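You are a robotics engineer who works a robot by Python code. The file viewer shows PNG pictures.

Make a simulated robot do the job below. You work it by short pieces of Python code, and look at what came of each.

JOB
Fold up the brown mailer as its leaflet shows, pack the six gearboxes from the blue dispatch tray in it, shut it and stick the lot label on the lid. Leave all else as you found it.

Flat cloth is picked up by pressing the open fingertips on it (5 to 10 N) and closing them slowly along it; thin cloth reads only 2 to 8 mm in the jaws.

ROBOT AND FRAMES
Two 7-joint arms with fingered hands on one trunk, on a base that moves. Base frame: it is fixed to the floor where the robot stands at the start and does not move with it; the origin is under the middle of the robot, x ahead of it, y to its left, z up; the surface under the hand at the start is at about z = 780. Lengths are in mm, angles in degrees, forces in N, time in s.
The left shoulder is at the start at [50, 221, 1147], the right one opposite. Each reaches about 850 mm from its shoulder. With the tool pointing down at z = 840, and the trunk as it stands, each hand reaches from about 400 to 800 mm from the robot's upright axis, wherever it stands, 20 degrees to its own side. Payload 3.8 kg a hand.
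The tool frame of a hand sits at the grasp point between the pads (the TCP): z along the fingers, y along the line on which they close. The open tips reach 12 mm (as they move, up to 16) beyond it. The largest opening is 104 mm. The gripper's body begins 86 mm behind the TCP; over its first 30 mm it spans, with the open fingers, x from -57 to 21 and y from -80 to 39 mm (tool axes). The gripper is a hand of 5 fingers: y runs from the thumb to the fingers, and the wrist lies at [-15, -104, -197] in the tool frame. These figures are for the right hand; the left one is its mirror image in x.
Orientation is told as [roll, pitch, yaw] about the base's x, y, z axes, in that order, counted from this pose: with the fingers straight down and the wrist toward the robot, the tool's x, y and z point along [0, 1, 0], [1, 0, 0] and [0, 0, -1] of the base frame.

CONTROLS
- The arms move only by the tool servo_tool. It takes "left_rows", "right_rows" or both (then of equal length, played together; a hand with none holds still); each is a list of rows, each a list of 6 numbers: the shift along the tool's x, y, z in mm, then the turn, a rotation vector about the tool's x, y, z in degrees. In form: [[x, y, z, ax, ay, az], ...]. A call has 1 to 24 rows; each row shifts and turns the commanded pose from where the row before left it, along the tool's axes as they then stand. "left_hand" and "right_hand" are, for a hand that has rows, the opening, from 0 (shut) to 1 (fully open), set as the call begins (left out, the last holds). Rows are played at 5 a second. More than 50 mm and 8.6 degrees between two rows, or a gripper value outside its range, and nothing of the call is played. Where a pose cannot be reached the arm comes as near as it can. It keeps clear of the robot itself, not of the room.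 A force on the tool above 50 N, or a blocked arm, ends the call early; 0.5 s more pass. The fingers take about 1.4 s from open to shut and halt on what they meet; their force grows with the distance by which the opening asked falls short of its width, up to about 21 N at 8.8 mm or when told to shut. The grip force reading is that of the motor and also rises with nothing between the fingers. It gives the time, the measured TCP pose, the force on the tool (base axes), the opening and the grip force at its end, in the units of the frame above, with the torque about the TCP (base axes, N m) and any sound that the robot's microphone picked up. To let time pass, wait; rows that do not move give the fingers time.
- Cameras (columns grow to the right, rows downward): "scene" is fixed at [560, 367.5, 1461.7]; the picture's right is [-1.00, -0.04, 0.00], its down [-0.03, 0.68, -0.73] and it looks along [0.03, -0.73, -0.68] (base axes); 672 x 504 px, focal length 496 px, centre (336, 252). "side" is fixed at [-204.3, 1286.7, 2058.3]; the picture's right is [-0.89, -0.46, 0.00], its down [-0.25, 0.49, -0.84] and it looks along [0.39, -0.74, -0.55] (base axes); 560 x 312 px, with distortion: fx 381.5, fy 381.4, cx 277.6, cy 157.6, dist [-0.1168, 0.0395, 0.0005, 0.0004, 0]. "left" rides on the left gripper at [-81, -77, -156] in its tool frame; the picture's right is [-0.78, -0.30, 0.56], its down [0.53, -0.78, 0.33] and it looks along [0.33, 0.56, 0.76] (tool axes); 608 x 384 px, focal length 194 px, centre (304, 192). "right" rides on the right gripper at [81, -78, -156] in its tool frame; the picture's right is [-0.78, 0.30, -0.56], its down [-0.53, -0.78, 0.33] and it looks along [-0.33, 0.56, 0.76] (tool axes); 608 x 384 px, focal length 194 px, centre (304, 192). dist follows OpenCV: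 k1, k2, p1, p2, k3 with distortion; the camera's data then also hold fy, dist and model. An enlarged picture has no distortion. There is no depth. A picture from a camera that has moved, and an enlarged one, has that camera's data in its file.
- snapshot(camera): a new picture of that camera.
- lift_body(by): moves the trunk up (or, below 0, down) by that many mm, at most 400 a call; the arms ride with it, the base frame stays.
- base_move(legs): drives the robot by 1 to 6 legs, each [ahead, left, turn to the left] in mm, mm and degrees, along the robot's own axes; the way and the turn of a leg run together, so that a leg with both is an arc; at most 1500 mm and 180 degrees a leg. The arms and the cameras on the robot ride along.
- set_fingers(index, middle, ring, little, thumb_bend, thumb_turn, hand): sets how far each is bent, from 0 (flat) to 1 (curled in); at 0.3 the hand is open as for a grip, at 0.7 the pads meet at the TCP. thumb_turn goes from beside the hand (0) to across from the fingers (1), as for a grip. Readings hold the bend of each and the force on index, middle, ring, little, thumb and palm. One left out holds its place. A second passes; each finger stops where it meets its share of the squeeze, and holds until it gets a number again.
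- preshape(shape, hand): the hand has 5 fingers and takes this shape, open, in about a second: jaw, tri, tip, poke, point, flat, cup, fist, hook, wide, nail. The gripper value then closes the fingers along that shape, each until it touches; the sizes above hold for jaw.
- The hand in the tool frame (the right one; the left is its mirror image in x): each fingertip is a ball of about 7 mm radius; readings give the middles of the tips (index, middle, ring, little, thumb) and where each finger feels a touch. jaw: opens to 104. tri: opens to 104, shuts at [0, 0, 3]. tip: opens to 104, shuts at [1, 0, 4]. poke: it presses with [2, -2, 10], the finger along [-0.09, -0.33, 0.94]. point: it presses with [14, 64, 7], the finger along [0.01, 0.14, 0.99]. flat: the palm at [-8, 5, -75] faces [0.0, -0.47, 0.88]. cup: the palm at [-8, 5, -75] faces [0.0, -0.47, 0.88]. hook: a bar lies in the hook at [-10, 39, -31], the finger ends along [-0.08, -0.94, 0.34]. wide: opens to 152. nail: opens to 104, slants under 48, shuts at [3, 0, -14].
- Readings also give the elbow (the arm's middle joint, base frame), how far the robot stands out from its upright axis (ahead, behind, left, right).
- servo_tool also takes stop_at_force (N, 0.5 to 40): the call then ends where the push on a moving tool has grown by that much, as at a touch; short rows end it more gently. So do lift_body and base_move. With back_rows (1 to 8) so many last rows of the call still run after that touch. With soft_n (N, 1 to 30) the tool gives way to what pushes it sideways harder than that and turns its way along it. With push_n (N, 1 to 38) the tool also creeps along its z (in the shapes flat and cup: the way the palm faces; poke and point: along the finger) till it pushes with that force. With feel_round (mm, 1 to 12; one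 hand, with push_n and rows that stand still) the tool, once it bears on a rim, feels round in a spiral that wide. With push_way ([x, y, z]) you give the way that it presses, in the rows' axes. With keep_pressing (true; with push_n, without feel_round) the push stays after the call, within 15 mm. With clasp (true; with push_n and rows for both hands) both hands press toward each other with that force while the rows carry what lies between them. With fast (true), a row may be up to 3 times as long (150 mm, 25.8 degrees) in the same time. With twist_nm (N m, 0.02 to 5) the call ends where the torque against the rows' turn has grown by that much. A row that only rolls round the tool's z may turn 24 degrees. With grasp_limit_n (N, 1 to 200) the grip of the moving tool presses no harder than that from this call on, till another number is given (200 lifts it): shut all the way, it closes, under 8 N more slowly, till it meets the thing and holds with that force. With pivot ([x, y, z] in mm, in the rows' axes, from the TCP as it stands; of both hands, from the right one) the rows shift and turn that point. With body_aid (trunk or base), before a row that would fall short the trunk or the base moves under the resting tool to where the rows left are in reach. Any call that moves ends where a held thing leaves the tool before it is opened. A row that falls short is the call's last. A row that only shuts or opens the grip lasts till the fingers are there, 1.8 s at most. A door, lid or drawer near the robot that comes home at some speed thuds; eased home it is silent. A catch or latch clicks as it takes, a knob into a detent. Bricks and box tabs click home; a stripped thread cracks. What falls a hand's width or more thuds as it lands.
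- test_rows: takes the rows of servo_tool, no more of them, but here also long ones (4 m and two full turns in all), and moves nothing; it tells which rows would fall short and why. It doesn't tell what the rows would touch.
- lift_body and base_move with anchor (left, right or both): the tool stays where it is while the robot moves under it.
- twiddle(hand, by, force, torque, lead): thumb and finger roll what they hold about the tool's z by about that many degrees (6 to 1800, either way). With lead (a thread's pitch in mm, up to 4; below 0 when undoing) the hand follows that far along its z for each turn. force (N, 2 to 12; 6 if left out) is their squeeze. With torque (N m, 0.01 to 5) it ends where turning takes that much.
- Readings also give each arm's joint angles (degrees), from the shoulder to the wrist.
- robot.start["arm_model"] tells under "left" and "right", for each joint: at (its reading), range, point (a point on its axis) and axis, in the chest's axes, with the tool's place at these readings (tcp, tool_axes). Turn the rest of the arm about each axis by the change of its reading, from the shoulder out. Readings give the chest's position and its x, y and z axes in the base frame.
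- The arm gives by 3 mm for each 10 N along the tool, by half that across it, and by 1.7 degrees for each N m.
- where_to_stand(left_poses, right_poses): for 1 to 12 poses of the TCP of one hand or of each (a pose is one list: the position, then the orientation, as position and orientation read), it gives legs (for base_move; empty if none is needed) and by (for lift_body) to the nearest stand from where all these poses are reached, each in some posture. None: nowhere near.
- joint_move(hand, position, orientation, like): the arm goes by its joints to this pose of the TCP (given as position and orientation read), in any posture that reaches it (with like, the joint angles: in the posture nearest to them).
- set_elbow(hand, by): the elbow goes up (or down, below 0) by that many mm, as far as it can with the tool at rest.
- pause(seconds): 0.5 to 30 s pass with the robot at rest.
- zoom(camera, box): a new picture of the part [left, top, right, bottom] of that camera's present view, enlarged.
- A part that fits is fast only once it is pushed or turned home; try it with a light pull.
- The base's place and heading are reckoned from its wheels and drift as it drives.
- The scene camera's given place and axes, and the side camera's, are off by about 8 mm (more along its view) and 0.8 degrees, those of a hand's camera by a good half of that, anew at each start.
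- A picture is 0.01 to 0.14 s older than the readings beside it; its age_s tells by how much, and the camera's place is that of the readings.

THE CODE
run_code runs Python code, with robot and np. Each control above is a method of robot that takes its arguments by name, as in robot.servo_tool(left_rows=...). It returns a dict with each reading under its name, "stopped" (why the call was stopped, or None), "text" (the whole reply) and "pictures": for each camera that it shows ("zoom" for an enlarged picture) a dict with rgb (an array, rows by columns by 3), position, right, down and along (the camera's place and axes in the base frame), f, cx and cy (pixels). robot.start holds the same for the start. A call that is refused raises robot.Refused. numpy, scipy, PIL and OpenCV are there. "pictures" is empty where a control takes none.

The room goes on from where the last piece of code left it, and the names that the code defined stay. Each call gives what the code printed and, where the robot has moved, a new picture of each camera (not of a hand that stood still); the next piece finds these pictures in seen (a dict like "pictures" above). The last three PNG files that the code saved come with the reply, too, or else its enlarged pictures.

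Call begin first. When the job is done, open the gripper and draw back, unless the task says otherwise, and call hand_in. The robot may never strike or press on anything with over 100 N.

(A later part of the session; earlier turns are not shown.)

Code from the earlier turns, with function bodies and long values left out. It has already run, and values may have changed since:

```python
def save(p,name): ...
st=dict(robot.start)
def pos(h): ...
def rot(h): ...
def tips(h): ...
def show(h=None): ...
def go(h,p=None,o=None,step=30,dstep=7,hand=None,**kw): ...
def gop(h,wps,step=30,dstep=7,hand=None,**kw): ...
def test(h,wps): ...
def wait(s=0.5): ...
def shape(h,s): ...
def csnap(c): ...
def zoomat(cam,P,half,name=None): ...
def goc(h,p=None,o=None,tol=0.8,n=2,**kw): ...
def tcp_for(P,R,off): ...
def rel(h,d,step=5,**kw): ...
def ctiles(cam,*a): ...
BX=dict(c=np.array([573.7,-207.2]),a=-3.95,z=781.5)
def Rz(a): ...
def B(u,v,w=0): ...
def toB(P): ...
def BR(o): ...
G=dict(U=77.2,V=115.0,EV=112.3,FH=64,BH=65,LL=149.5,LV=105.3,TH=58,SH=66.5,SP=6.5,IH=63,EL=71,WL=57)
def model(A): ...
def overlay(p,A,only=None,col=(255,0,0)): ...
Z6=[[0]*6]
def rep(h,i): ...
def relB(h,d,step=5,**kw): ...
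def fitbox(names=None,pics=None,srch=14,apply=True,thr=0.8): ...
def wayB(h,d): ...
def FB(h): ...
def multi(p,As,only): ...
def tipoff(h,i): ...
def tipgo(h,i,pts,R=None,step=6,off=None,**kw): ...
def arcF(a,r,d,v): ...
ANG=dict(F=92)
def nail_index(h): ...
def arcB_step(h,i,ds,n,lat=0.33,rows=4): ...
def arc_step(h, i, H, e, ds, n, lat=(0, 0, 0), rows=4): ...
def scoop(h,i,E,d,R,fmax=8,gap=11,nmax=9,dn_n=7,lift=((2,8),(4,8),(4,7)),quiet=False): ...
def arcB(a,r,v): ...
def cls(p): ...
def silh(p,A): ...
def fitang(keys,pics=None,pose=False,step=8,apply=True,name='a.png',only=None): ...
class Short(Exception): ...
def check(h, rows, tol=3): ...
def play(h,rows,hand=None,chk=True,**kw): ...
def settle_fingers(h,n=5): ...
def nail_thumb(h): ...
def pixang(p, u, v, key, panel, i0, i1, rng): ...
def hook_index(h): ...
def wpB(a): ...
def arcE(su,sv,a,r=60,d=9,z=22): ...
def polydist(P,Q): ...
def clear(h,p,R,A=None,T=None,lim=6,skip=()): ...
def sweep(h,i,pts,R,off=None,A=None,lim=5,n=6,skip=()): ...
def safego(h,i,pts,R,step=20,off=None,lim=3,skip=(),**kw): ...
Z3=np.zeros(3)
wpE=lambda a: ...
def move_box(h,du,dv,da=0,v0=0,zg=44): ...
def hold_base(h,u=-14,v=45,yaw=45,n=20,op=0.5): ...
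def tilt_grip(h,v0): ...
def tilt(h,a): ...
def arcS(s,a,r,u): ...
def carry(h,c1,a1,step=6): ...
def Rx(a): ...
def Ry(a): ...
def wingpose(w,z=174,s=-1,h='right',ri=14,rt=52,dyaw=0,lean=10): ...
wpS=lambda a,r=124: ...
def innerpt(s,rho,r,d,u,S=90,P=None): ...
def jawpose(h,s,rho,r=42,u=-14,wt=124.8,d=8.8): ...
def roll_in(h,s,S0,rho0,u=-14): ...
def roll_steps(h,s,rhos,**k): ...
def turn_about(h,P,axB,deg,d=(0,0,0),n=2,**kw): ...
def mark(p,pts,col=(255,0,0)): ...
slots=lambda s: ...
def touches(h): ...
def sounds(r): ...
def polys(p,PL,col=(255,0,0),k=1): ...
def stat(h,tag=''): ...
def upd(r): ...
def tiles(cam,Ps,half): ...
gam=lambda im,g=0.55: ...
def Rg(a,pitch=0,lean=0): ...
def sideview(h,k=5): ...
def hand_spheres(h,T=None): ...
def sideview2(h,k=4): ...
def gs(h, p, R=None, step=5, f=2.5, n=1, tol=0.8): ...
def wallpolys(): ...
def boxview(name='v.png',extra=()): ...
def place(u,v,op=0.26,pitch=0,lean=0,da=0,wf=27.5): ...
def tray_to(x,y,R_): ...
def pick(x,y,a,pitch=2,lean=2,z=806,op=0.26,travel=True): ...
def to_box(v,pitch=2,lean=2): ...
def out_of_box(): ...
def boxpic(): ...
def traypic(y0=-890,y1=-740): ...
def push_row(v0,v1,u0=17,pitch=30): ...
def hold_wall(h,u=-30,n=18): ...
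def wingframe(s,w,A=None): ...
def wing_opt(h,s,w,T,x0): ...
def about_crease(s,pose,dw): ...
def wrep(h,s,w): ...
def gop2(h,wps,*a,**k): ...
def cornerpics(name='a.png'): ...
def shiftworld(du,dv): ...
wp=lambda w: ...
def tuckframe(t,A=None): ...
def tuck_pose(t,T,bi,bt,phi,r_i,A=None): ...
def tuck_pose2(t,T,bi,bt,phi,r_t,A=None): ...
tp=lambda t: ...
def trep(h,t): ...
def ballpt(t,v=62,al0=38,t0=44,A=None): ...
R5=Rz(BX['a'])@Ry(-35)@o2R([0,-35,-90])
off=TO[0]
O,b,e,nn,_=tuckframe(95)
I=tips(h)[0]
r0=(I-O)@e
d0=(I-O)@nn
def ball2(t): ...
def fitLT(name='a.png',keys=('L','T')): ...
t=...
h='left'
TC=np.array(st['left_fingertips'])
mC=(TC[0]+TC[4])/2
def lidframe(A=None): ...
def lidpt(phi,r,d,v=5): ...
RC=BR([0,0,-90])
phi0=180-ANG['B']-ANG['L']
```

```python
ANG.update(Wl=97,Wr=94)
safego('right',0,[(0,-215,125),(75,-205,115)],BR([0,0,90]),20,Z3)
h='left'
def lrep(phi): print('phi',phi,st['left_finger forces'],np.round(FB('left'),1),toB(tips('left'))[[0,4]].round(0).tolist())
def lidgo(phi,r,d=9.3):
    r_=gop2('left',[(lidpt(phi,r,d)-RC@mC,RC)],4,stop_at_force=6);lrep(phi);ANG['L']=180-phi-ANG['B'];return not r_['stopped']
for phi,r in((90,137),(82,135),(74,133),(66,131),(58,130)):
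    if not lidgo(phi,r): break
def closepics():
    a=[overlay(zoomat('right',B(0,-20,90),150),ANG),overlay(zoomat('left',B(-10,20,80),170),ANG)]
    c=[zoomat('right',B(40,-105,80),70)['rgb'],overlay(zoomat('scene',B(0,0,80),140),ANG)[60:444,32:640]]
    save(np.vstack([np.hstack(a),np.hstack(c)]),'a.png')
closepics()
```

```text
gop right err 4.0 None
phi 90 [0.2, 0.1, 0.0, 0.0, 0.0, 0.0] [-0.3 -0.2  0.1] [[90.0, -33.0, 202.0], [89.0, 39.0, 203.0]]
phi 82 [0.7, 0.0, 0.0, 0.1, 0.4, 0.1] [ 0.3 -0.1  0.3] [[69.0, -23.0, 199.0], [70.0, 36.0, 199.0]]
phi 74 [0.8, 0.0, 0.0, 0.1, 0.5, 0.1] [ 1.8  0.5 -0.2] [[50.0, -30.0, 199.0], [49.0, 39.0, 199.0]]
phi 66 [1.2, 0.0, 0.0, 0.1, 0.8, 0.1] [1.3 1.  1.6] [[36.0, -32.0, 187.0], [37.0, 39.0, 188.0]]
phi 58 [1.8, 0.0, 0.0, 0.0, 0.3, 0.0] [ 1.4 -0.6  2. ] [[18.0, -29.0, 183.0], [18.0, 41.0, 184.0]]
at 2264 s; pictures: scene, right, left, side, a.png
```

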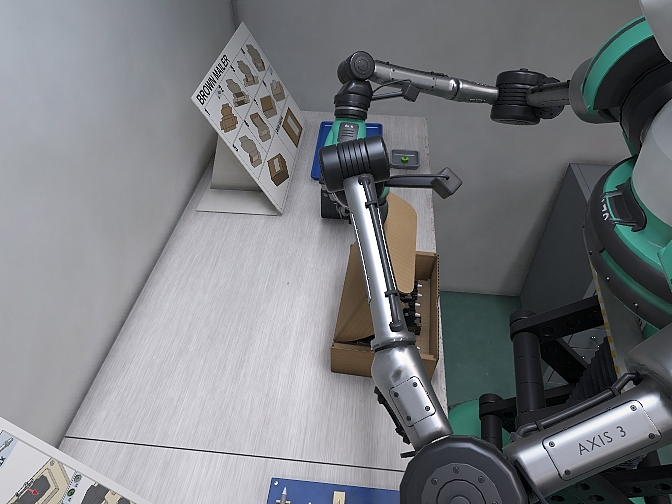

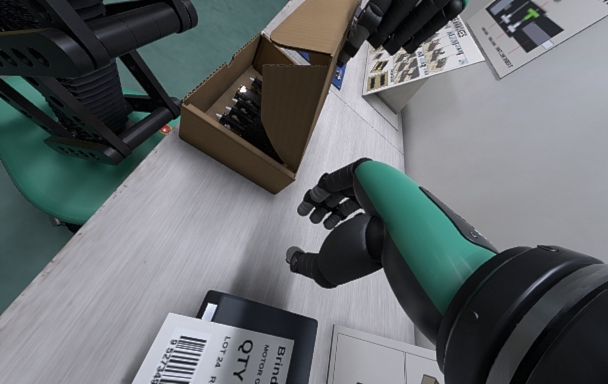

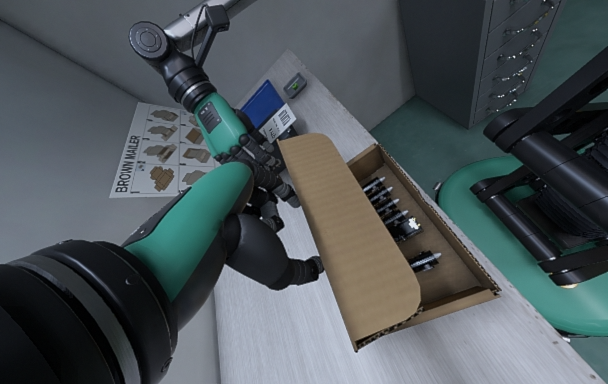

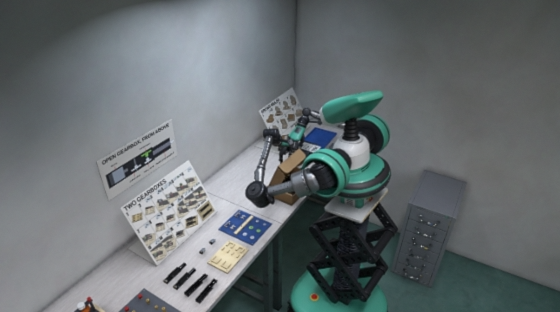

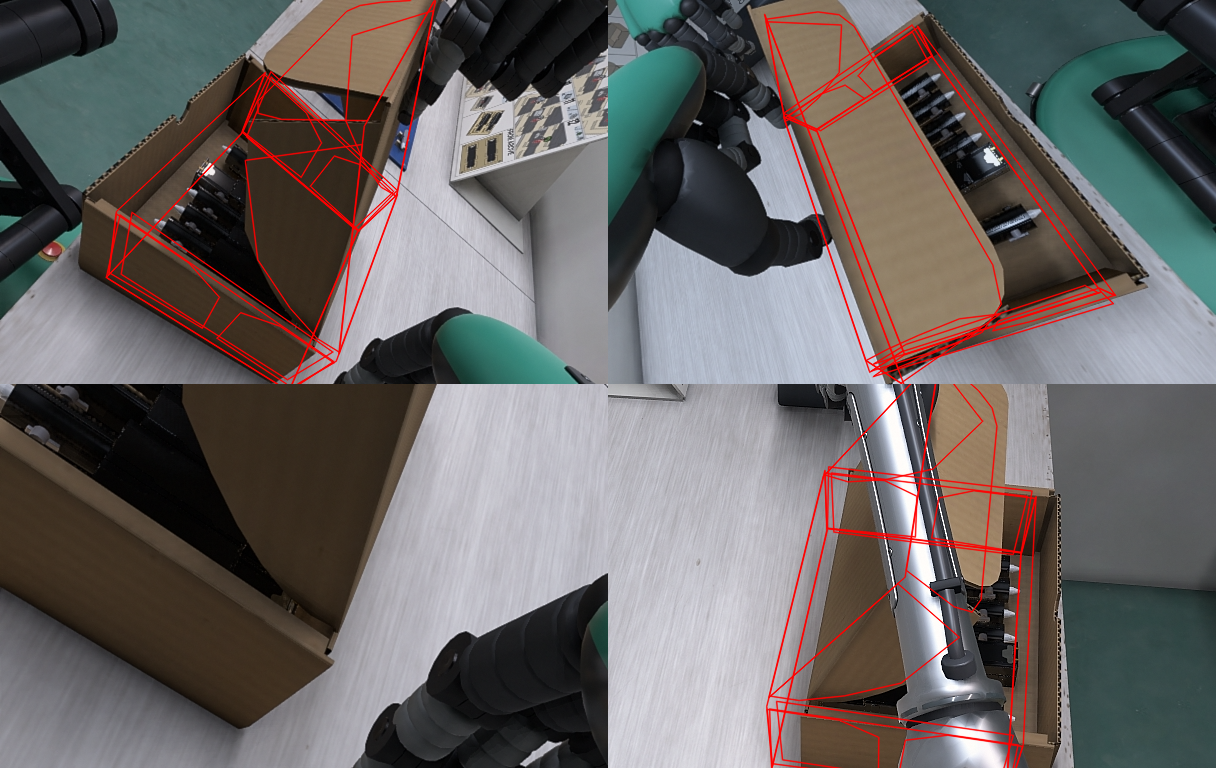

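```python
h='left'
for phi,r in((70,133),(82,135),(92,137)):
    gop2('left',[(lidpt(phi,r,9.3)-RC@mC,RC)],6);lrep(phi)
ANG['L']=8
relB(h,[8,0,45],10);gop(h,[(B(70,120,280),RC),(B(0,260,240),BR([0,0,-70]))],30)
gop('right',[(B(60,-230,180),rot('right')),([480,-470,990],[0,0,60])],30)
r=upd(robot.base_move(legs=[[0,0,10],[-100,-80,0]]));print(r['stopped'],st['robot x, y, heading'],st['chest position']);show()
BX['c']=B(-22,0,0)[:2];BX['a']=-8
fitang(['L'],[zoomat('scene',B(0,0,80),200),csnap('right'),csnap('left')],pose=True,step=3,name='a.png')
```

```text
phi 70 [0.3, 0.1, 0.0, 0.0, 0.1, 0.0] [0.3 0.  0.2] [[44.0, -35.0, 195.0], [44.0, 38.0, 196.0]]
phi 82 [0.1, 0.0, 0.1, 0.0, 0.1, 0.1] [ 1.2 -0.4 -1.2] [[70.0, -30.0, 200.0], [70.0, 43.0, 200.0]]
phi 92 [0.0, 0.0, 0.0, 0.1, 0.0, 0.0] [-0.3  0.9  0.3] [[95.0, -32.0, 204.0], [95.0, 40.0, 205.0]]
None [29.6, -190.6, -0.1] [36.3, -188.6, 1166.8]
L p [ 413.6   38.2 1020.6] o [ -0.1  -0.1 -68.3] F [ 1.2  0.3 -0.3] w 56.8 ff [0.0, 0.0, 0.0, 0.0, 0.1, 0.0] t 2277.1 
R p [ 441.8 -485.8  990.5] o [-0.4  0.  70. ] F [-0.6  0.6 -1. ] w 32.1 ff [0.1, 0.0, 0.0, 0.0, 0.0, 0.1] t 2277.1 
fitang {'L': 9.9} [ 488.2 -203.3] -7.5 cost 5757
at 2277 s; pictures: scene, right, left, side, a.png
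```

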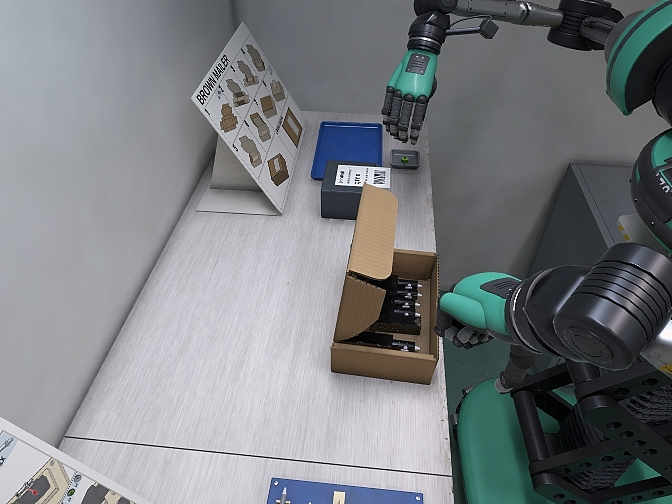

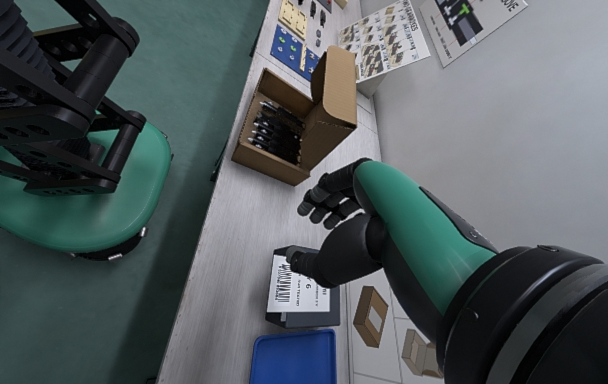

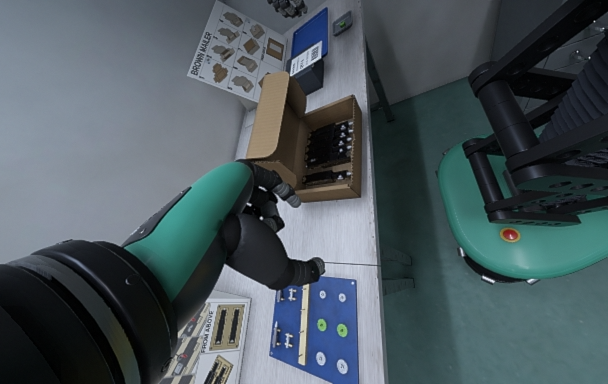

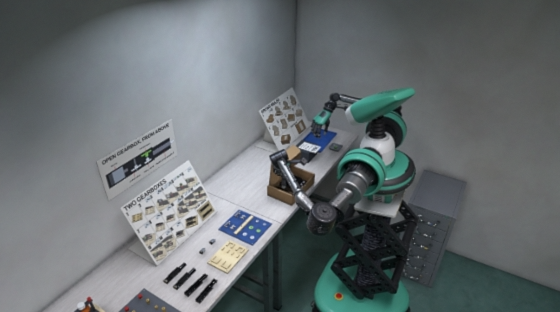

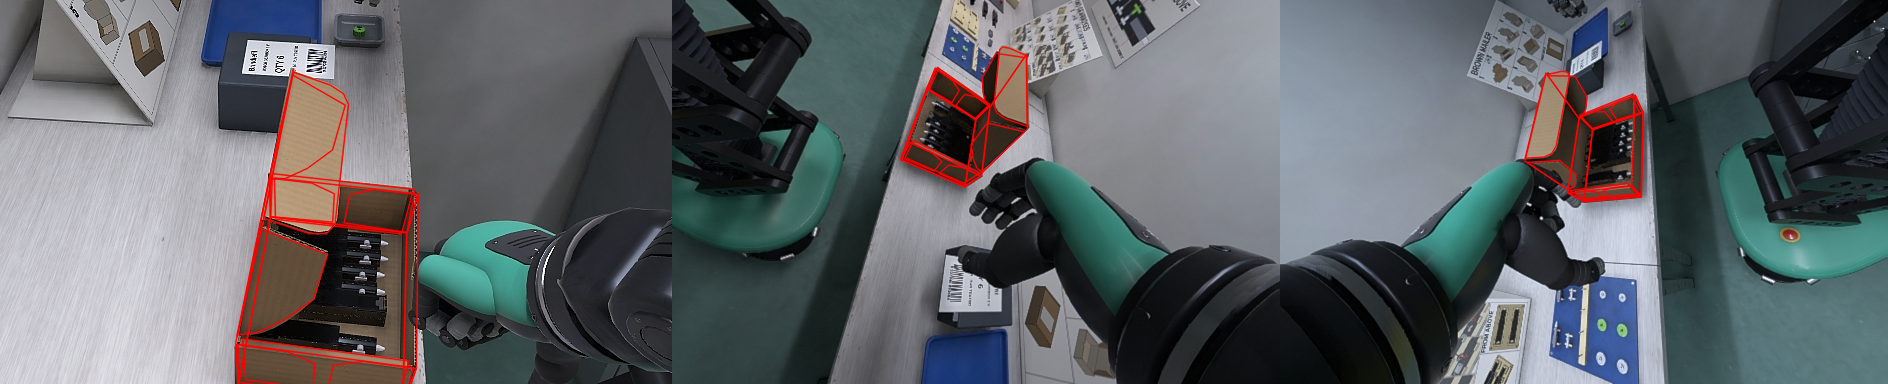

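```python
import inspect
print(BX, ANG, G, mC, RC)
for c in ['scene','left','right']:
    csnap(c)
```

```text
{'c': array([ 488.2, -203.3]), 'a': np.float64(-7.5), 'z': 781.5} {'F': 87, 'Wr': 94, 'B': np.float64(87.875), 'L': np.float64(9.875), 'T': np.float64(98.875), 'Wl': 97, 'EFr': 90, 'EBr': 90, 'EFl': 90, 'EBl': 90, 'Sl': 90, 'Pl': 90, 'Il': 90, 'Sr': 90, 'Pr': 90, 'Ir': 90} {'U': 77.2, 'V': 115.0, 'EV': 112.3, 'FH': 64, 'BH': 65, 'LL': 149.5, 'LV': 105.3, 'TH': 58, 'SH': 66.5, 'SP': 6.5, 'IH': 63, 'EL': 71, 'WL': 57} [ 0.2 -1.1  3.2] [[ 1.  -0.1  0. ]
 [-0.1 -1.   0. ]
 [ 0.   0.  -1. ]]
at 2277 s; pictures: none, as the robot has not moved
```

```python
zs=cornerpics('a.png')
save(csnap('scene')['rgb'],'b.png')
closepics.__name__
save(np.hstack([overlay(zoomat('right',B(0,-20,110),190),ANG),overlay(zoomat('left',B(-10,20,110),190),ANG)]),'c.png')
show()
```

```text
L p [ 413.6   38.2 1020.6] o [ -0.1  -0.1 -68.3] F [ 1.2  0.3 -0.3] w 56.8 ff [0.0, 0.0, 0.0, 0.0, 0.1, 0.0] t 2277.1 
R p [ 441.8 -485.8  990.5] o [-0.4  0.  70. ] F [-0.6  0.6 -1. ] w 32.1 ff [0.1, 0.0, 0.0, 0.0, 0.0, 0.1] t 2277.1 
at 2277 s; pictures: a.png, b.png, c.png
```

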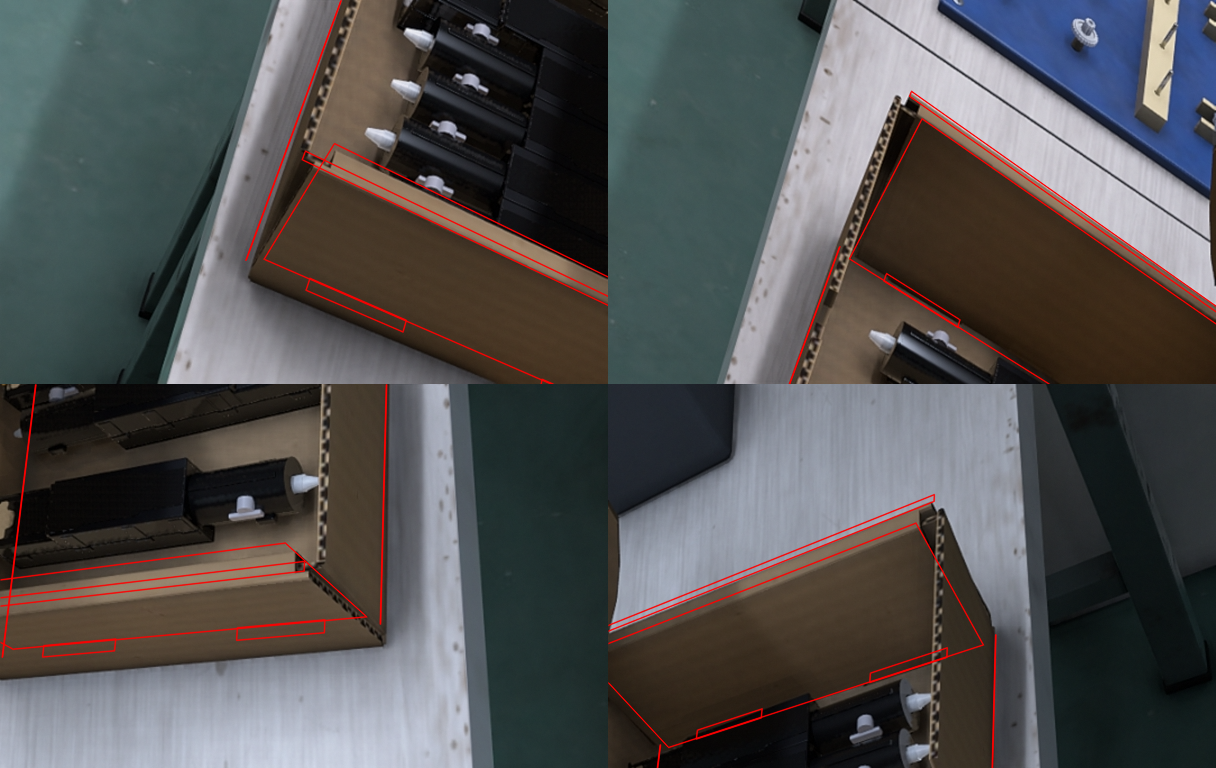

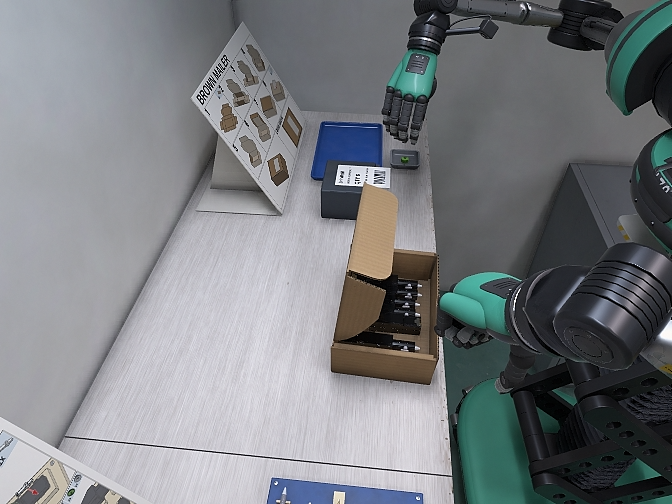

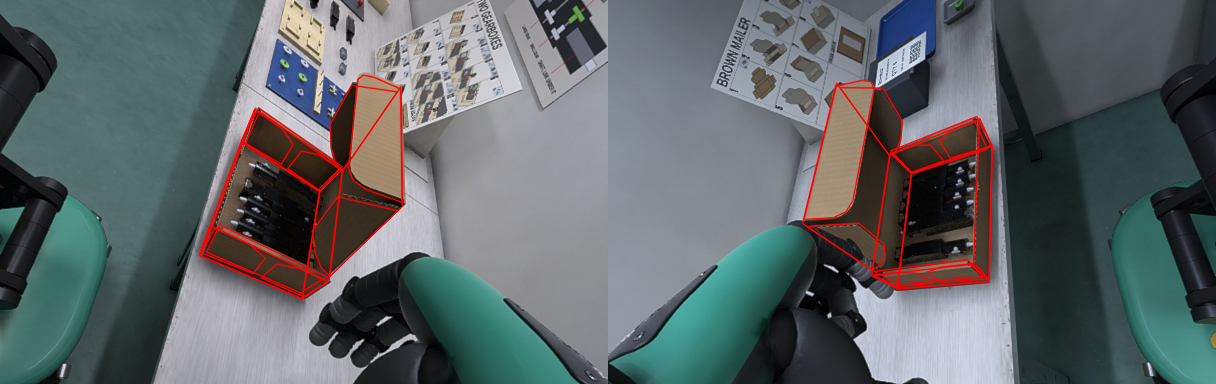

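```python
shape('right','point');wait(0.6)
print(np.array(st['right_fingertips']))
off=tipoff('right',0)
for pit in (-5,-15,-25):
  for yw in (15,30,45):
    R=BR([0,pit,yw]);out=[]
    for q in [(-105,5,14),(-55,5,14)]:
        p=tcp_for(B(*q),R,off)
        out.append(test('right',[(p+[0,0,150],R),(p,R)])[:70])
    p=tcp_for(B(-88,5,14),R,off)
    print(pit,yw,out,clear('right',p,R,lim=10))
save(csnap('right')['rgb'],'a.png')
```

```text
[[ 14.6  61.5   0.3]
 [-10.4  -6.9 -56.2]
 [-23.2  -9.9 -62.7]
 [-36.7 -10.  -66.3]
 [ 17.7  30.6 -26.8]]
-5 15 ['right hand would fall short: row 1, 2 (row 1: joint 4 at its end (1 is', 'right hand would fall short: row 1, 2 (row 1: joint 4 at its end (1 is'] index_tip/base:8 index/F:2 index_tip/F:1 index_tip/table:7
-5 30 ['right hand would fall short: row 1, 2 (row 1: joint 4 at its end (1 is', 'right hand would fall short: row 1, 2 (row 1: joint 4 at its end (1 is'] index_tip/base:8 index/F:2 index_tip/F:1 index_tip/table:7
-5 45 ['right hand would fall short: row 1, 2 (row 1: joint 4 at its end (1 is', 'every row is in reach\nright fingertips at the last pose, as now bent ('] index_tip/base:8 index/F:1 index_tip/F:1 middle/F:10 ring/F:2 little/F:-4 index_tip/table:7
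-15 15 ['right hand would fall short: row 1, 2 (row 1: joint 4 at its end (1 is', 'right hand would fall short: row 1, 2 (row 1: joint 4 at its end (1 is'] index_tip/base:8 index/F:5 index_tip/F:1 index_tip/table:7
-15 30 ['right hand would fall short: row 1, 2 (row 1: joint 4 at its end (1 is', 'right hand would fall short: row 1, 2 (row 1: joint 4 at its end (1 is'] index_tip/base:8 index/F:4 index_tip/F:1 index_tip/table:7
-15 45 ['right hand would fall short: row 1, 2 (row 1: joint 4 at its end (1 is', 'right hand would fall short: row 1, 2 (row 1: joint 4 at its end (1 is'] index_tip/base:8 index/F:4 index_tip/F:1 ring/F:7 little/F:1 index_tip/table:7
-25 15 ['right hand would fall short: row 1, 2 (row 1: joint 4 at its end (1 is', 'right hand would fall short: row 1, 2 (row 1: joint 4 at its end (1 is'] index_tip/base:8 index/F:8 index_tip/F:1 index_tip/table:7
-25 30 ['right hand would fall short: row 1, 2 (row 1: joint 4 at its end (1 is', 'right hand would fall short: row 1, 2 (row 1: joint 4 at its end (1 is'] index_tip/base:8 index/F:7 index_tip/F:1 index_tip/table:7
-25 45 ['right hand would fall short: row 1, 2 (row 1: joint 4 at its end (1 is', 'right hand would fall short: row 1, 2 (row 1: joint 4 at its end (1 is'] index_tip/base:8 index/F:6 index_tip/F:1 little/F:7 index_tip/table:7
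at 2279 s; pictures: scene, right, side, a.png
```

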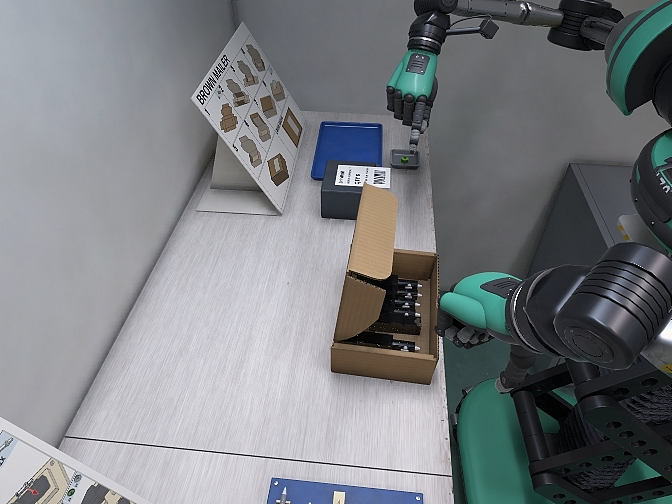

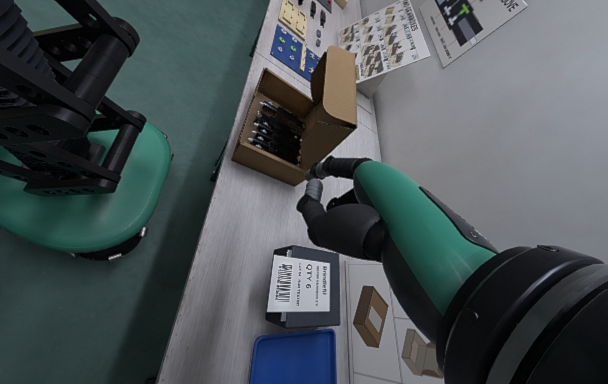

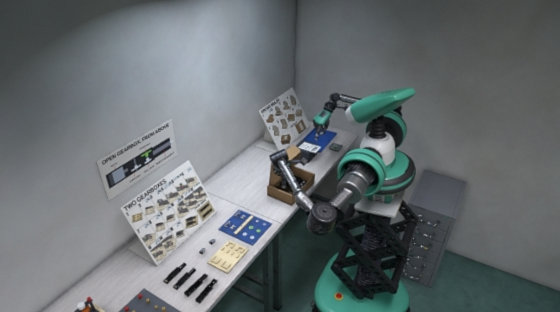

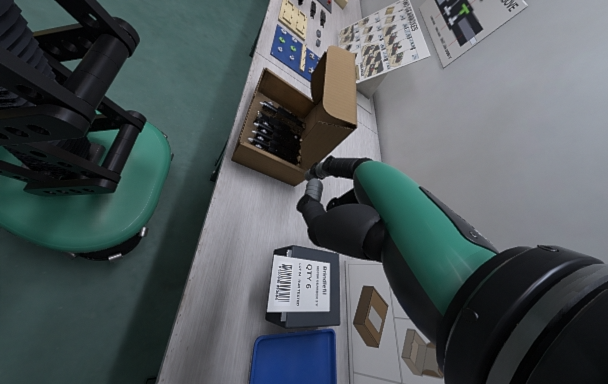

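```python
r=upd(robot.lift_body(by=70));print(r['text'][:300]);show()
print([k for k in st.keys()])
print(st.get('chest_position') or st.get('chest'))
for pit in (-10,-20,-30):
  for yw in (15,25,35):
    R=BR([0,pit,yw]);out=[]
    for q in [(-110,5,14),(-55,5,14)]:
        p=tcp_for(B(*q),R,off)
        out.append(test('right',[(tcp_for(B(-115,-40,100),R,off),R),(p,R)])[:90].replace('\n',' '))
    p=tcp_for(B(-88,5,14),R,off)
    print(pit,yw,out)
save(csnap('right')['rgb'],'a.png')
```

```text
time_s: 2280.8
left_position: [414.1, 37.2, 1089.3]
left_orientation: [-0.1, -0.2, -68.3]
left_force: [-0.7, -0.3, 0.1]
left_torque: [0.01, 0.01, 0.02]
left_width: 56.8
left_gripper_force: 0.0
left_shape: tip
left_bend: [0.48, 0.93, 0.95, 0.96, 0.48, 1.0]
left_finger forces: [0.0, 0.1, 0.0, 0.1, 0.0
L p [ 414.1   37.2 1089.3] o [ -0.1  -0.2 -68.3] F [-0.7 -0.3  0.1] w 56.8 ff [0.0, 0.1, 0.0, 0.1, 0.0, 0.0] t 2280.8 
R p [ 440.9 -485.7 1059. ] o [-0.4 -0.2 70.1] F [-0.5 -0.4 -1. ] w 95.9 ff [0.0, 0.1, 0.0, 0.0, 0.0, 0.0] t 2280.8 
['stopped', 'text', 'time_s', 'left_position', 'left_orientation', 'left_force', 'left_torque', 'left_width', 'left_gripper_force', 'left_shape', 'left_bend', 'left_finger forces', 'left_fingertips', 'left_joint angles', 'left_elbow', 'right_position', 'right_orientation', 'right_force', 'right_torque', 'right_width', 'right_gripper_force', 'right_shape', 'right_bend', 'right_finger forces', 'right_fingertips', 'right_joint angles', 'right_elbow', 'trunk travel left (down, up)', 'robot x, y, heading', 'stands out', 'chest position', 'chest axes', 'pictures', 'arm_model', "left joints allow a turn about the tool's z of", "right joints allow a turn about the tool's z of", 'right hand out of reach, approached as far as the arm can', 'stopped in row 9 (left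 hand)', 'left hand out of reach, approached as far as the arm can', 'stopped in row 11 (left hand)', 'stopped in row 10 (left hand)', 'stopped in row 9 (right hand)', 'right_still pressing with', 'stopped in row 8 (right hand)', 'stopped in row 15 (left hand)', 'left_still pressing with', 'stopped in row 14 (right hand)', 'stopped in row 3 (left hand)', 'stopped in row 8 (left hand)', 'stopped in row 15 (right hand)', 'stopped in row 11 (right hand)', 'stopped in row 12 (left hand)', 'stopped in row 7 (right hand)', 'stopped in row 7 (left hand)', 'heard', 'stopped in row 3 (right hand)', 'stopped in row 12 (right hand)', 'stopped in row 10 (right hand)', 'stopped in row 5 (right hand)', 'stopped in row 6 (left hand)']
None
-10 15 ['right hand would fall short: row 1, 2 (row 1: joint 4 at its end (1 is at the shoulder); s', 'right hand would fall short: row 1, 2 (row 1: joint 4 at its end (1 is at the shoulder); s']
-10 25 ['right hand would fall short: row 1, 2 (row 1: joint 4 at its end (1 is at the shoulder); s', 'right hand would fall short: row 1, 2 (row 1: joint 4 at its end (1 is at the shoulder); s']
-10 35 ['right hand would fall short: row 1 (row 1: joint 4 at its end (1 is at the shoulder); shor', 'right hand would fall short: row 1 (row 1: joint 4 at its end (1 is at the shoulder); shor']
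-20 15 ['right hand would fall short: row 1, 2 (row 1: joint 4 at its end (1 is at the shoulder); s', 'right hand would fall short: row 1, 2 (row 1: joint 4 at its end (1 is at the shoulder); s']
-20 25 ['right hand would fall short: row 1, 2 (row 1: joint 4 at its end (1 is at the shoulder); s', 'right hand would fall short: row 1, 2 (row 1: joint 4 at its end (1 is at the shoulder); s']
-20 35 ['right hand would fall short: row 1 (row 1: joint 4 at its end (1 is at the shoulder); shor', 'right hand would fall short: row 1 (row 1: joint 4 at its end (1 is at the shoulder); shor']
-30 15 ['right hand would fall short: row 1, 2 (row 1: joint 4 at its end (1 is at the shoulder); s', 'right hand would fall short: row 1, 2 (row 1: joint 4 at its end (1 is at the shoulder); s']
-30 25 ['right hand would fall short: row 1, 2 (row 1: joint 4 at its end (1 is at the shoulder); s', 'right hand would fall short: row 1 (row 1: joint 4 at its end (1 is at the shoulder); shor']
-30 35 ['every row is in reach right fingertips at the last pose, as now bent (base frame): [[381.0', 'every row is in reach right fingertips at the last pose, as now bent (base frame): [[436.0']
at 2281 s; pictures: scene, right, left, side, a.png
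```

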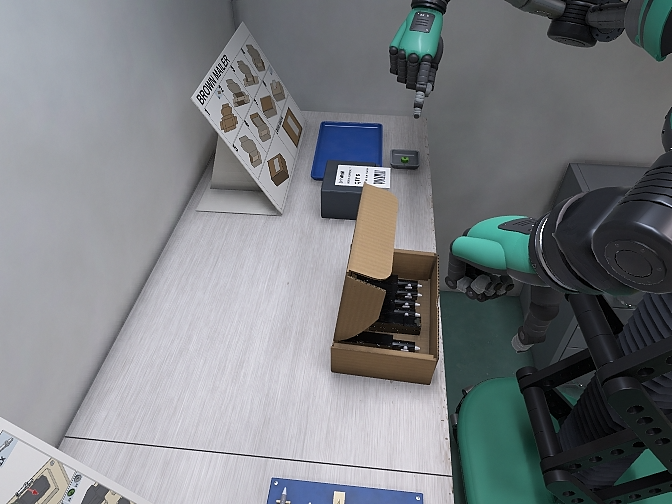

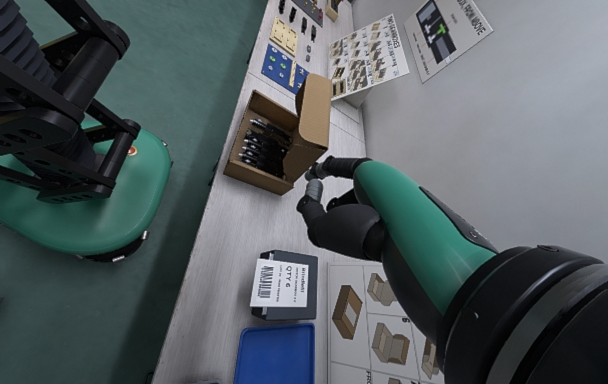

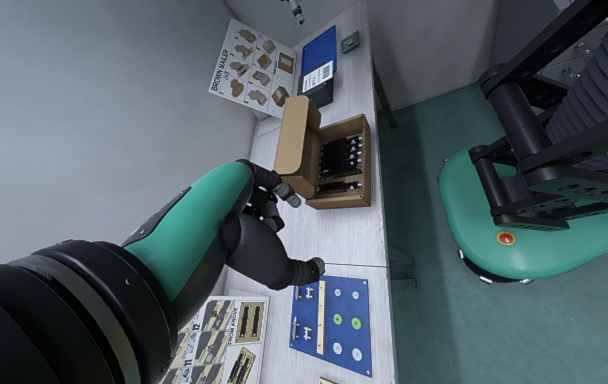

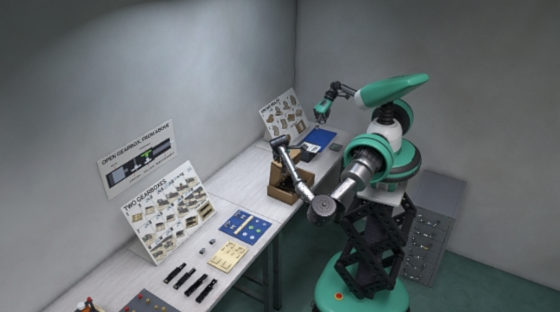

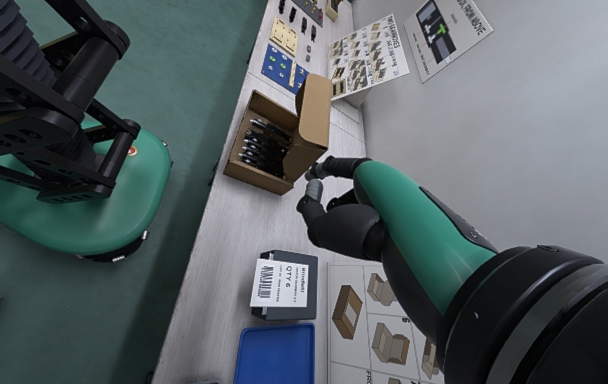

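```python
print(st['chest position'],st['chest axes'],st['stands out'],st['trunk travel left (down, up)'],st['right_elbow'],st['right_joint angles'])
for pit,yw in ((-30,35),(-35,40),(-35,45),(-40,50),(-30,42)):
    R=BR([0,pit,yw])
    W=[(tcp_for(B(-105,-150,140),BR([0,-20,60]),off),BR([0,-20,60])),(tcp_for(B(-112,-40,60),R,off),R),(tcp_for(B(-110,5,14),R,off),R),(tcp_for(B(-55,5,14),R,off),R)]
    print(pit,yw,test('right',W)[:160].replace('\n',' '),'|',clear('right',tcp_for(B(-88,5,14),R,off),R,lim=15))
RC=BR([0,0,-90])
d=Rz(BX['a'])@np.array([30,0,0.])
print(test('left',[(lidpt(82,137,24)-RC@mC+d+[0,0,50],RC)]+[(lidpt(ph,137,24 if ph>80 else 9.3)-RC@mC+d,RC) for ph in (82,60,40,20,0)])[:300])
save(csnap('right')['rgb'],'a.png')
```

```text
[18.9, -188.8, 1240.0] [[0.9983, -0.0024, -0.0579], [0.0024, 1.0, 0.0], [0.0579, -0.0001, 0.9983]] [478.0, 362.0, 573.0, 563.0] [-310.0, 146.0] [125.5, -676.4, 1138.3] [24.0, 67.0, -5.3, 110.0, 100.9, -85.9, -43.8]
-30 35 every row is in reach right fingertips at the last pose, as now bent (base frame): [[436.0, -191.0, 795.0], [368.0, -254.0, 810.0], [369.0, -269.0, 814.0], [373 | index_tip/base:8 index/F:6 index_tip/F:0 index_tip/table:8
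-35 40 every row is in reach right fingertips at the last pose, as now bent (base frame): [[436.0, -191.0, 795.0], [373.0, -260.0, 802.0], [375.0, -275.0, 805.0], [380 | index_tip/base:8 index/F:7 index_tip/F:0 index_tip/table:8
-35 45 every row is in reach right fingertips at the last pose, as now bent (base frame): [[435.0, -191.0, 796.0], [379.0, -265.0, 802.0], [383.0, -280.0, 806.0], [389 | index_tip/base:8 index/F:6 index_tip/F:0 little/F:9 index_tip/table:8 ring/table:5 little/table:13
-40 50 every row is in reach right fingertips at the last pose, as now bent (base frame): [[435.0, -191.0, 796.0], [385.0, -270.0, 795.0], [390.0, -284.0, 797.0], [397 | index_tip/base:8 ring/base:12 little/base:9 index/F:7 index_tip/F:0 ring/F:10 little/F:2 palm/F:10 little/EFr:10 palm/EFr:10 little/Sr:14 palm/Sr:13 little/Ir:14 index_tip/table:8 middle/table:0 ring/table:-1 little/table:2
-30 42 every row is in reach right fingertips at the last pose, as now bent (base frame): [[436.0, -191.0, 795.0], [376.0, -262.0, 810.0], [379.0, -276.0, 814.0], [385 | index_tip/base:8 index/F:6 index_tip/F:0 little/F:13 index_tip/table:8
every row is in reach
left fingertips at the last pose, as now bent (base frame): [[458.0, -229.0, 855.0], [471.0, -192.0, 907.0], [488.0, -191.0, 916.0], [499.0, -191.0, 922.0], [467.0, -158.0, 857.0]]
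at 2281 s; pictures: scene, side, a.png
```

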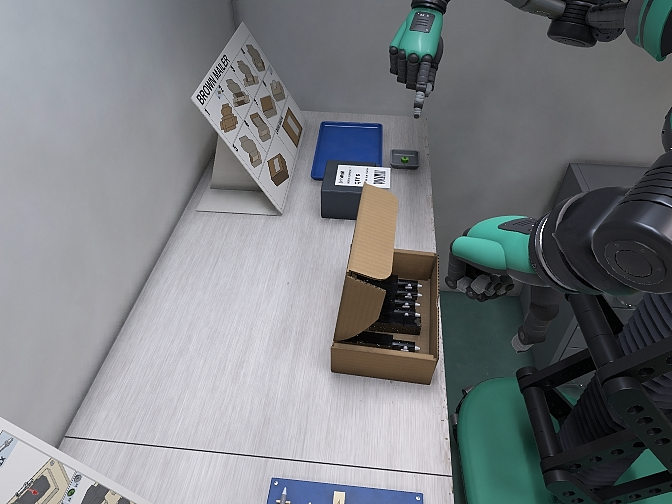

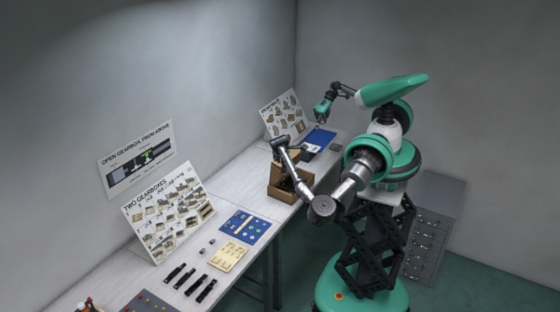

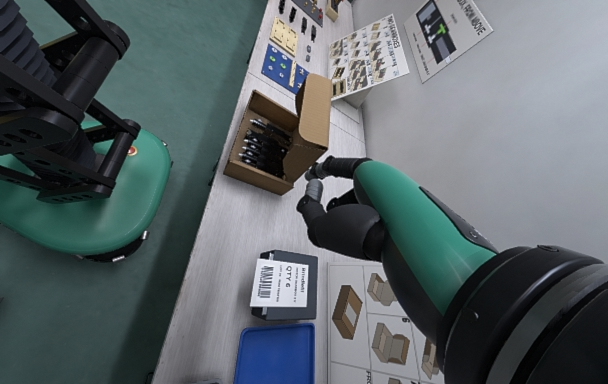

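```python
RS=BR([0,-30,37]);offS=off.copy()
R1=BR([0,-20,60])
print(sweep('right',0,[((-105,-150,140),R1),(-115,-40,70),(-110,5,20)],RS,offS,lim=10))
tipgo('right',0,[((-105,-150,140),R1)],RS,25,offS);show('right');print(st['right_elbow'])
tipgo('right',0,[(-115,-40,70)],RS,20,offS);show('right');print(st['right_elbow'],st['right_joint angles'])
save(csnap('right')['rgb'],'a.png')
```

```text
[]
R p [ 342.4 -393.4  900.2] o [ -0.3 -20.   52.9] F [ 0.2 -0.3  1.4] w 95.9 ff [0.0, 0.1, 0.1, 0.0, 0.0, 0.0] t 2283.0 
[-71.7, -585.4, 1040.2]
  gop right err 4.9 None
R p [ 326.4 -265.7  823. ] o [  0.3 -29.9  29.2] F [-0.4  0.4  0.5] w 95.9 ff [0.0, 0.0, 0.0, 0.1, 0.0, 0.1] t 2285.2 
[-142.7, -452.8, 1022.9] [-44.9, 9.7, -10.9, 129.9, 41.8, -20.0, -47.4]
at 2285 s; pictures: scene, right, side, a.png
```

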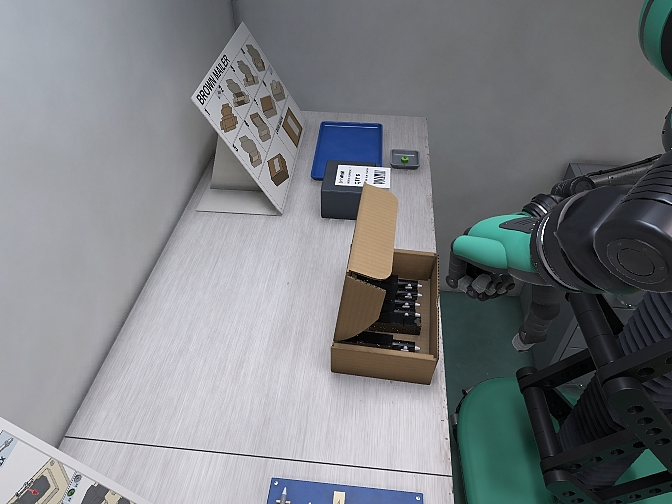

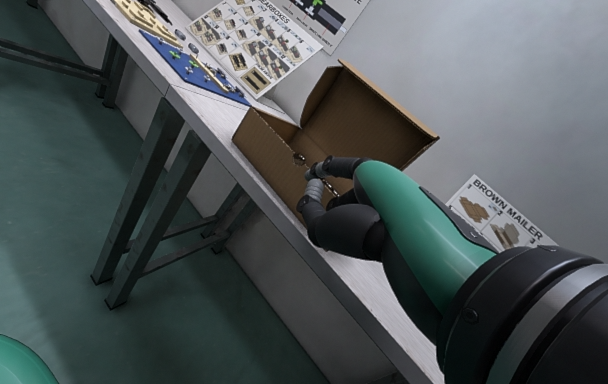

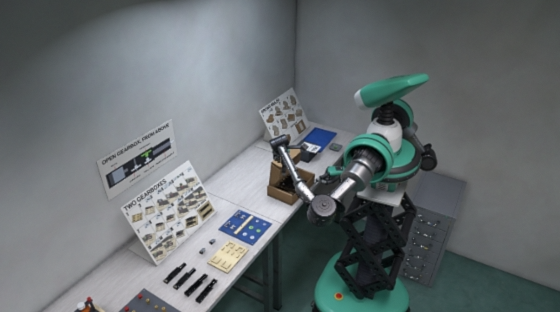

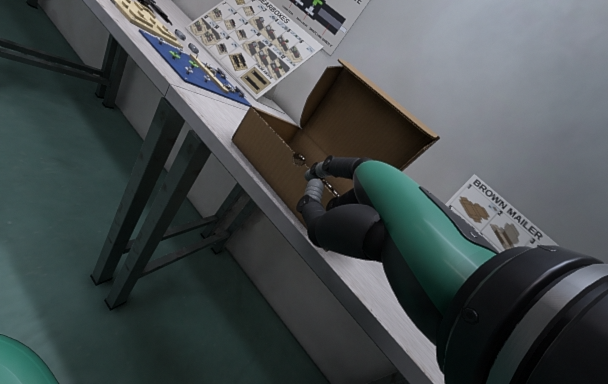

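```python
tipgo('right',0,[(-105,3,30)],RS,15,offS,stop_at_force=5)
gs('right',tcp_for(B(-100,3,17),RS,offS),RS,n=2);rep('right',0);print(st['right_elbow'])
for u in (-92,-88,-85,-82,-78):
    go('right',tcp_for(B(u,3,17),RS,offS),RS,step=2,stop_at_force=6);rep('right',0)
save(np.hstack([overlay(zoomat('right',B(-80,0,40),120),ANG),overlay(zoomat('left',B(-40,0,40),100),ANG)]),'a.png')
```

```text
r tip [-100.     2.    17.7] touch None F [ 0.3  0.6 -0.3] ff [0.1, 0.1, 0.0, 0.1, 0.0, 0.0] 
[-98.7, -447.1, 989.6]
r tip [-90.9   1.9  21.1] touch None F [ 0.2 -0.7 -0.2] ff [0.0, 0.0, 0.0, 0.0, 0.0, 0.0] 
r tip [-86.3   3.3  15.4] touch None F [-0.3 -0.2 -0.1] ff [0.0, 0.0, 0.0, 0.0, 0.1, 0.0] 
r tip [-84.3   4.5  17. ] touch [-76.4   6.6  14.8] F [-1.5  0.1 -0.1] ff [1.2, 0.0, 0.0, 0.0, 0.0, 0.1] 
r tip [-80.4   3.4  18.4] touch [-71.2   5.3  17.7] F [-0.3  0.3  0.6] ff [0.6, 0.1, 0.0, 0.0, 0.0, 0.0] 
r tip [-77.9   3.1  17.7] touch [-69.9   4.9  15.8] F [-1.2  0.2  1. ] ff [1.1, 0.0, 0.0, 0.1, 0.0, 0.0]
at 2296 s; pictures: scene, right, side, a.png
```

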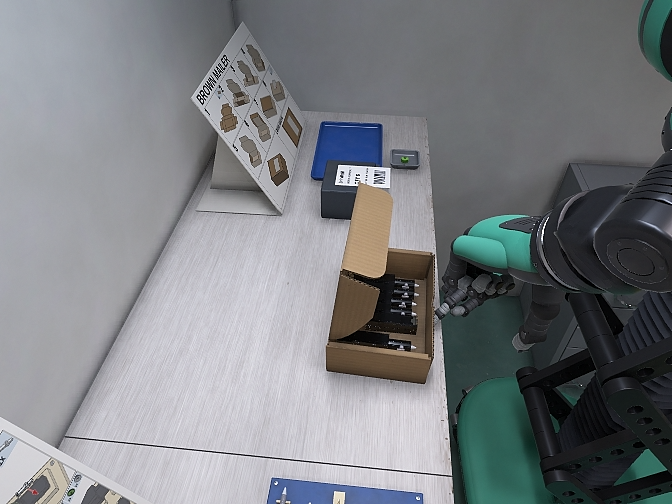

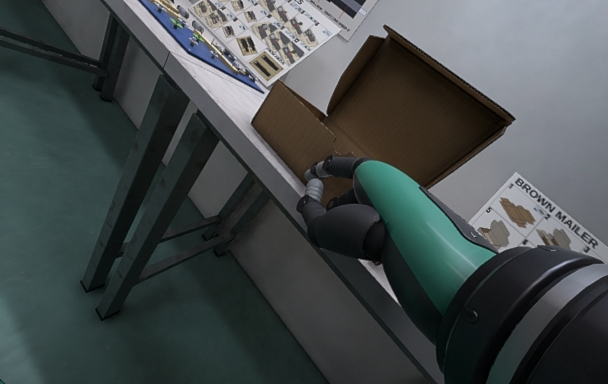

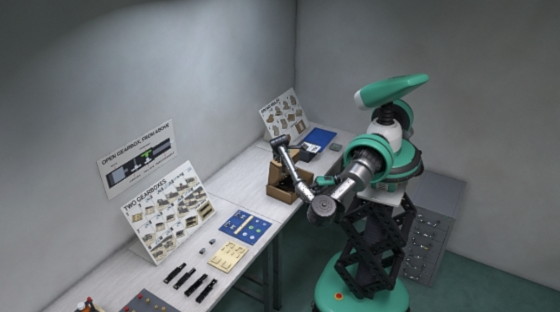

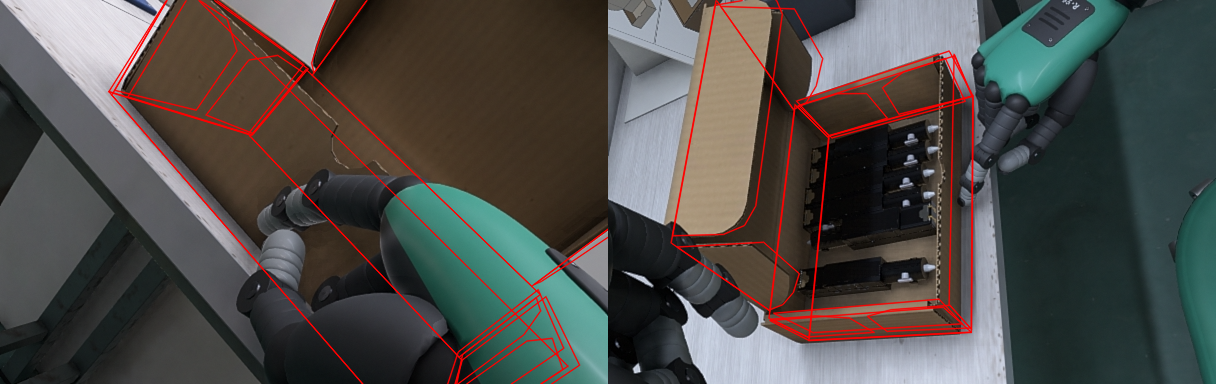

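```python
for u in (-70,-62,-57):
    go('right',tcp_for(B(u,0,16),RS,offS),RS,step=2.5,stop_at_force=6);rep('right',0)
tp=toB(tips('right')[0]);BX['c']=B(tp[0]+87,0,0)[:2]
zs=cornerpics('a.png')
save(np.hstack([overlay(zoomat('scene',B(0,0,80),100),ANG)[60:444,32:640],overlay(zoomat('left',B(0,0,60),110),ANG)]),'b.png');print(BX)
```

```text
r tip [-68.9  -0.7  16.4] touch [-60.    2.   15.7] F [-0.8 -0.1 -0.7] ff [0.7, 0.1, 0.0, 0.0, 0.0, 0.0] 
r tip [-58.4  -0.8  17.9] touch [-50.2   1.3  16.2] F [-2.4 -0.6  0.1] ff [1.1, 0.1, 0.1, 0.0, 0.1, 0.0] 
r tip [-56.3   0.8  16.4] touch [-48.4   3.9  15.5] F [-1.7  0.4 -0.3] ff [1.0, 0.1, 0.0, 0.0, 0.0, 0.0] 
{'c': array([ 518.6, -207.3]), 'a': np.float64(-7.5), 'z': 781.5}
at 2300 s; pictures: scene, right, side, a.png, b.png
```

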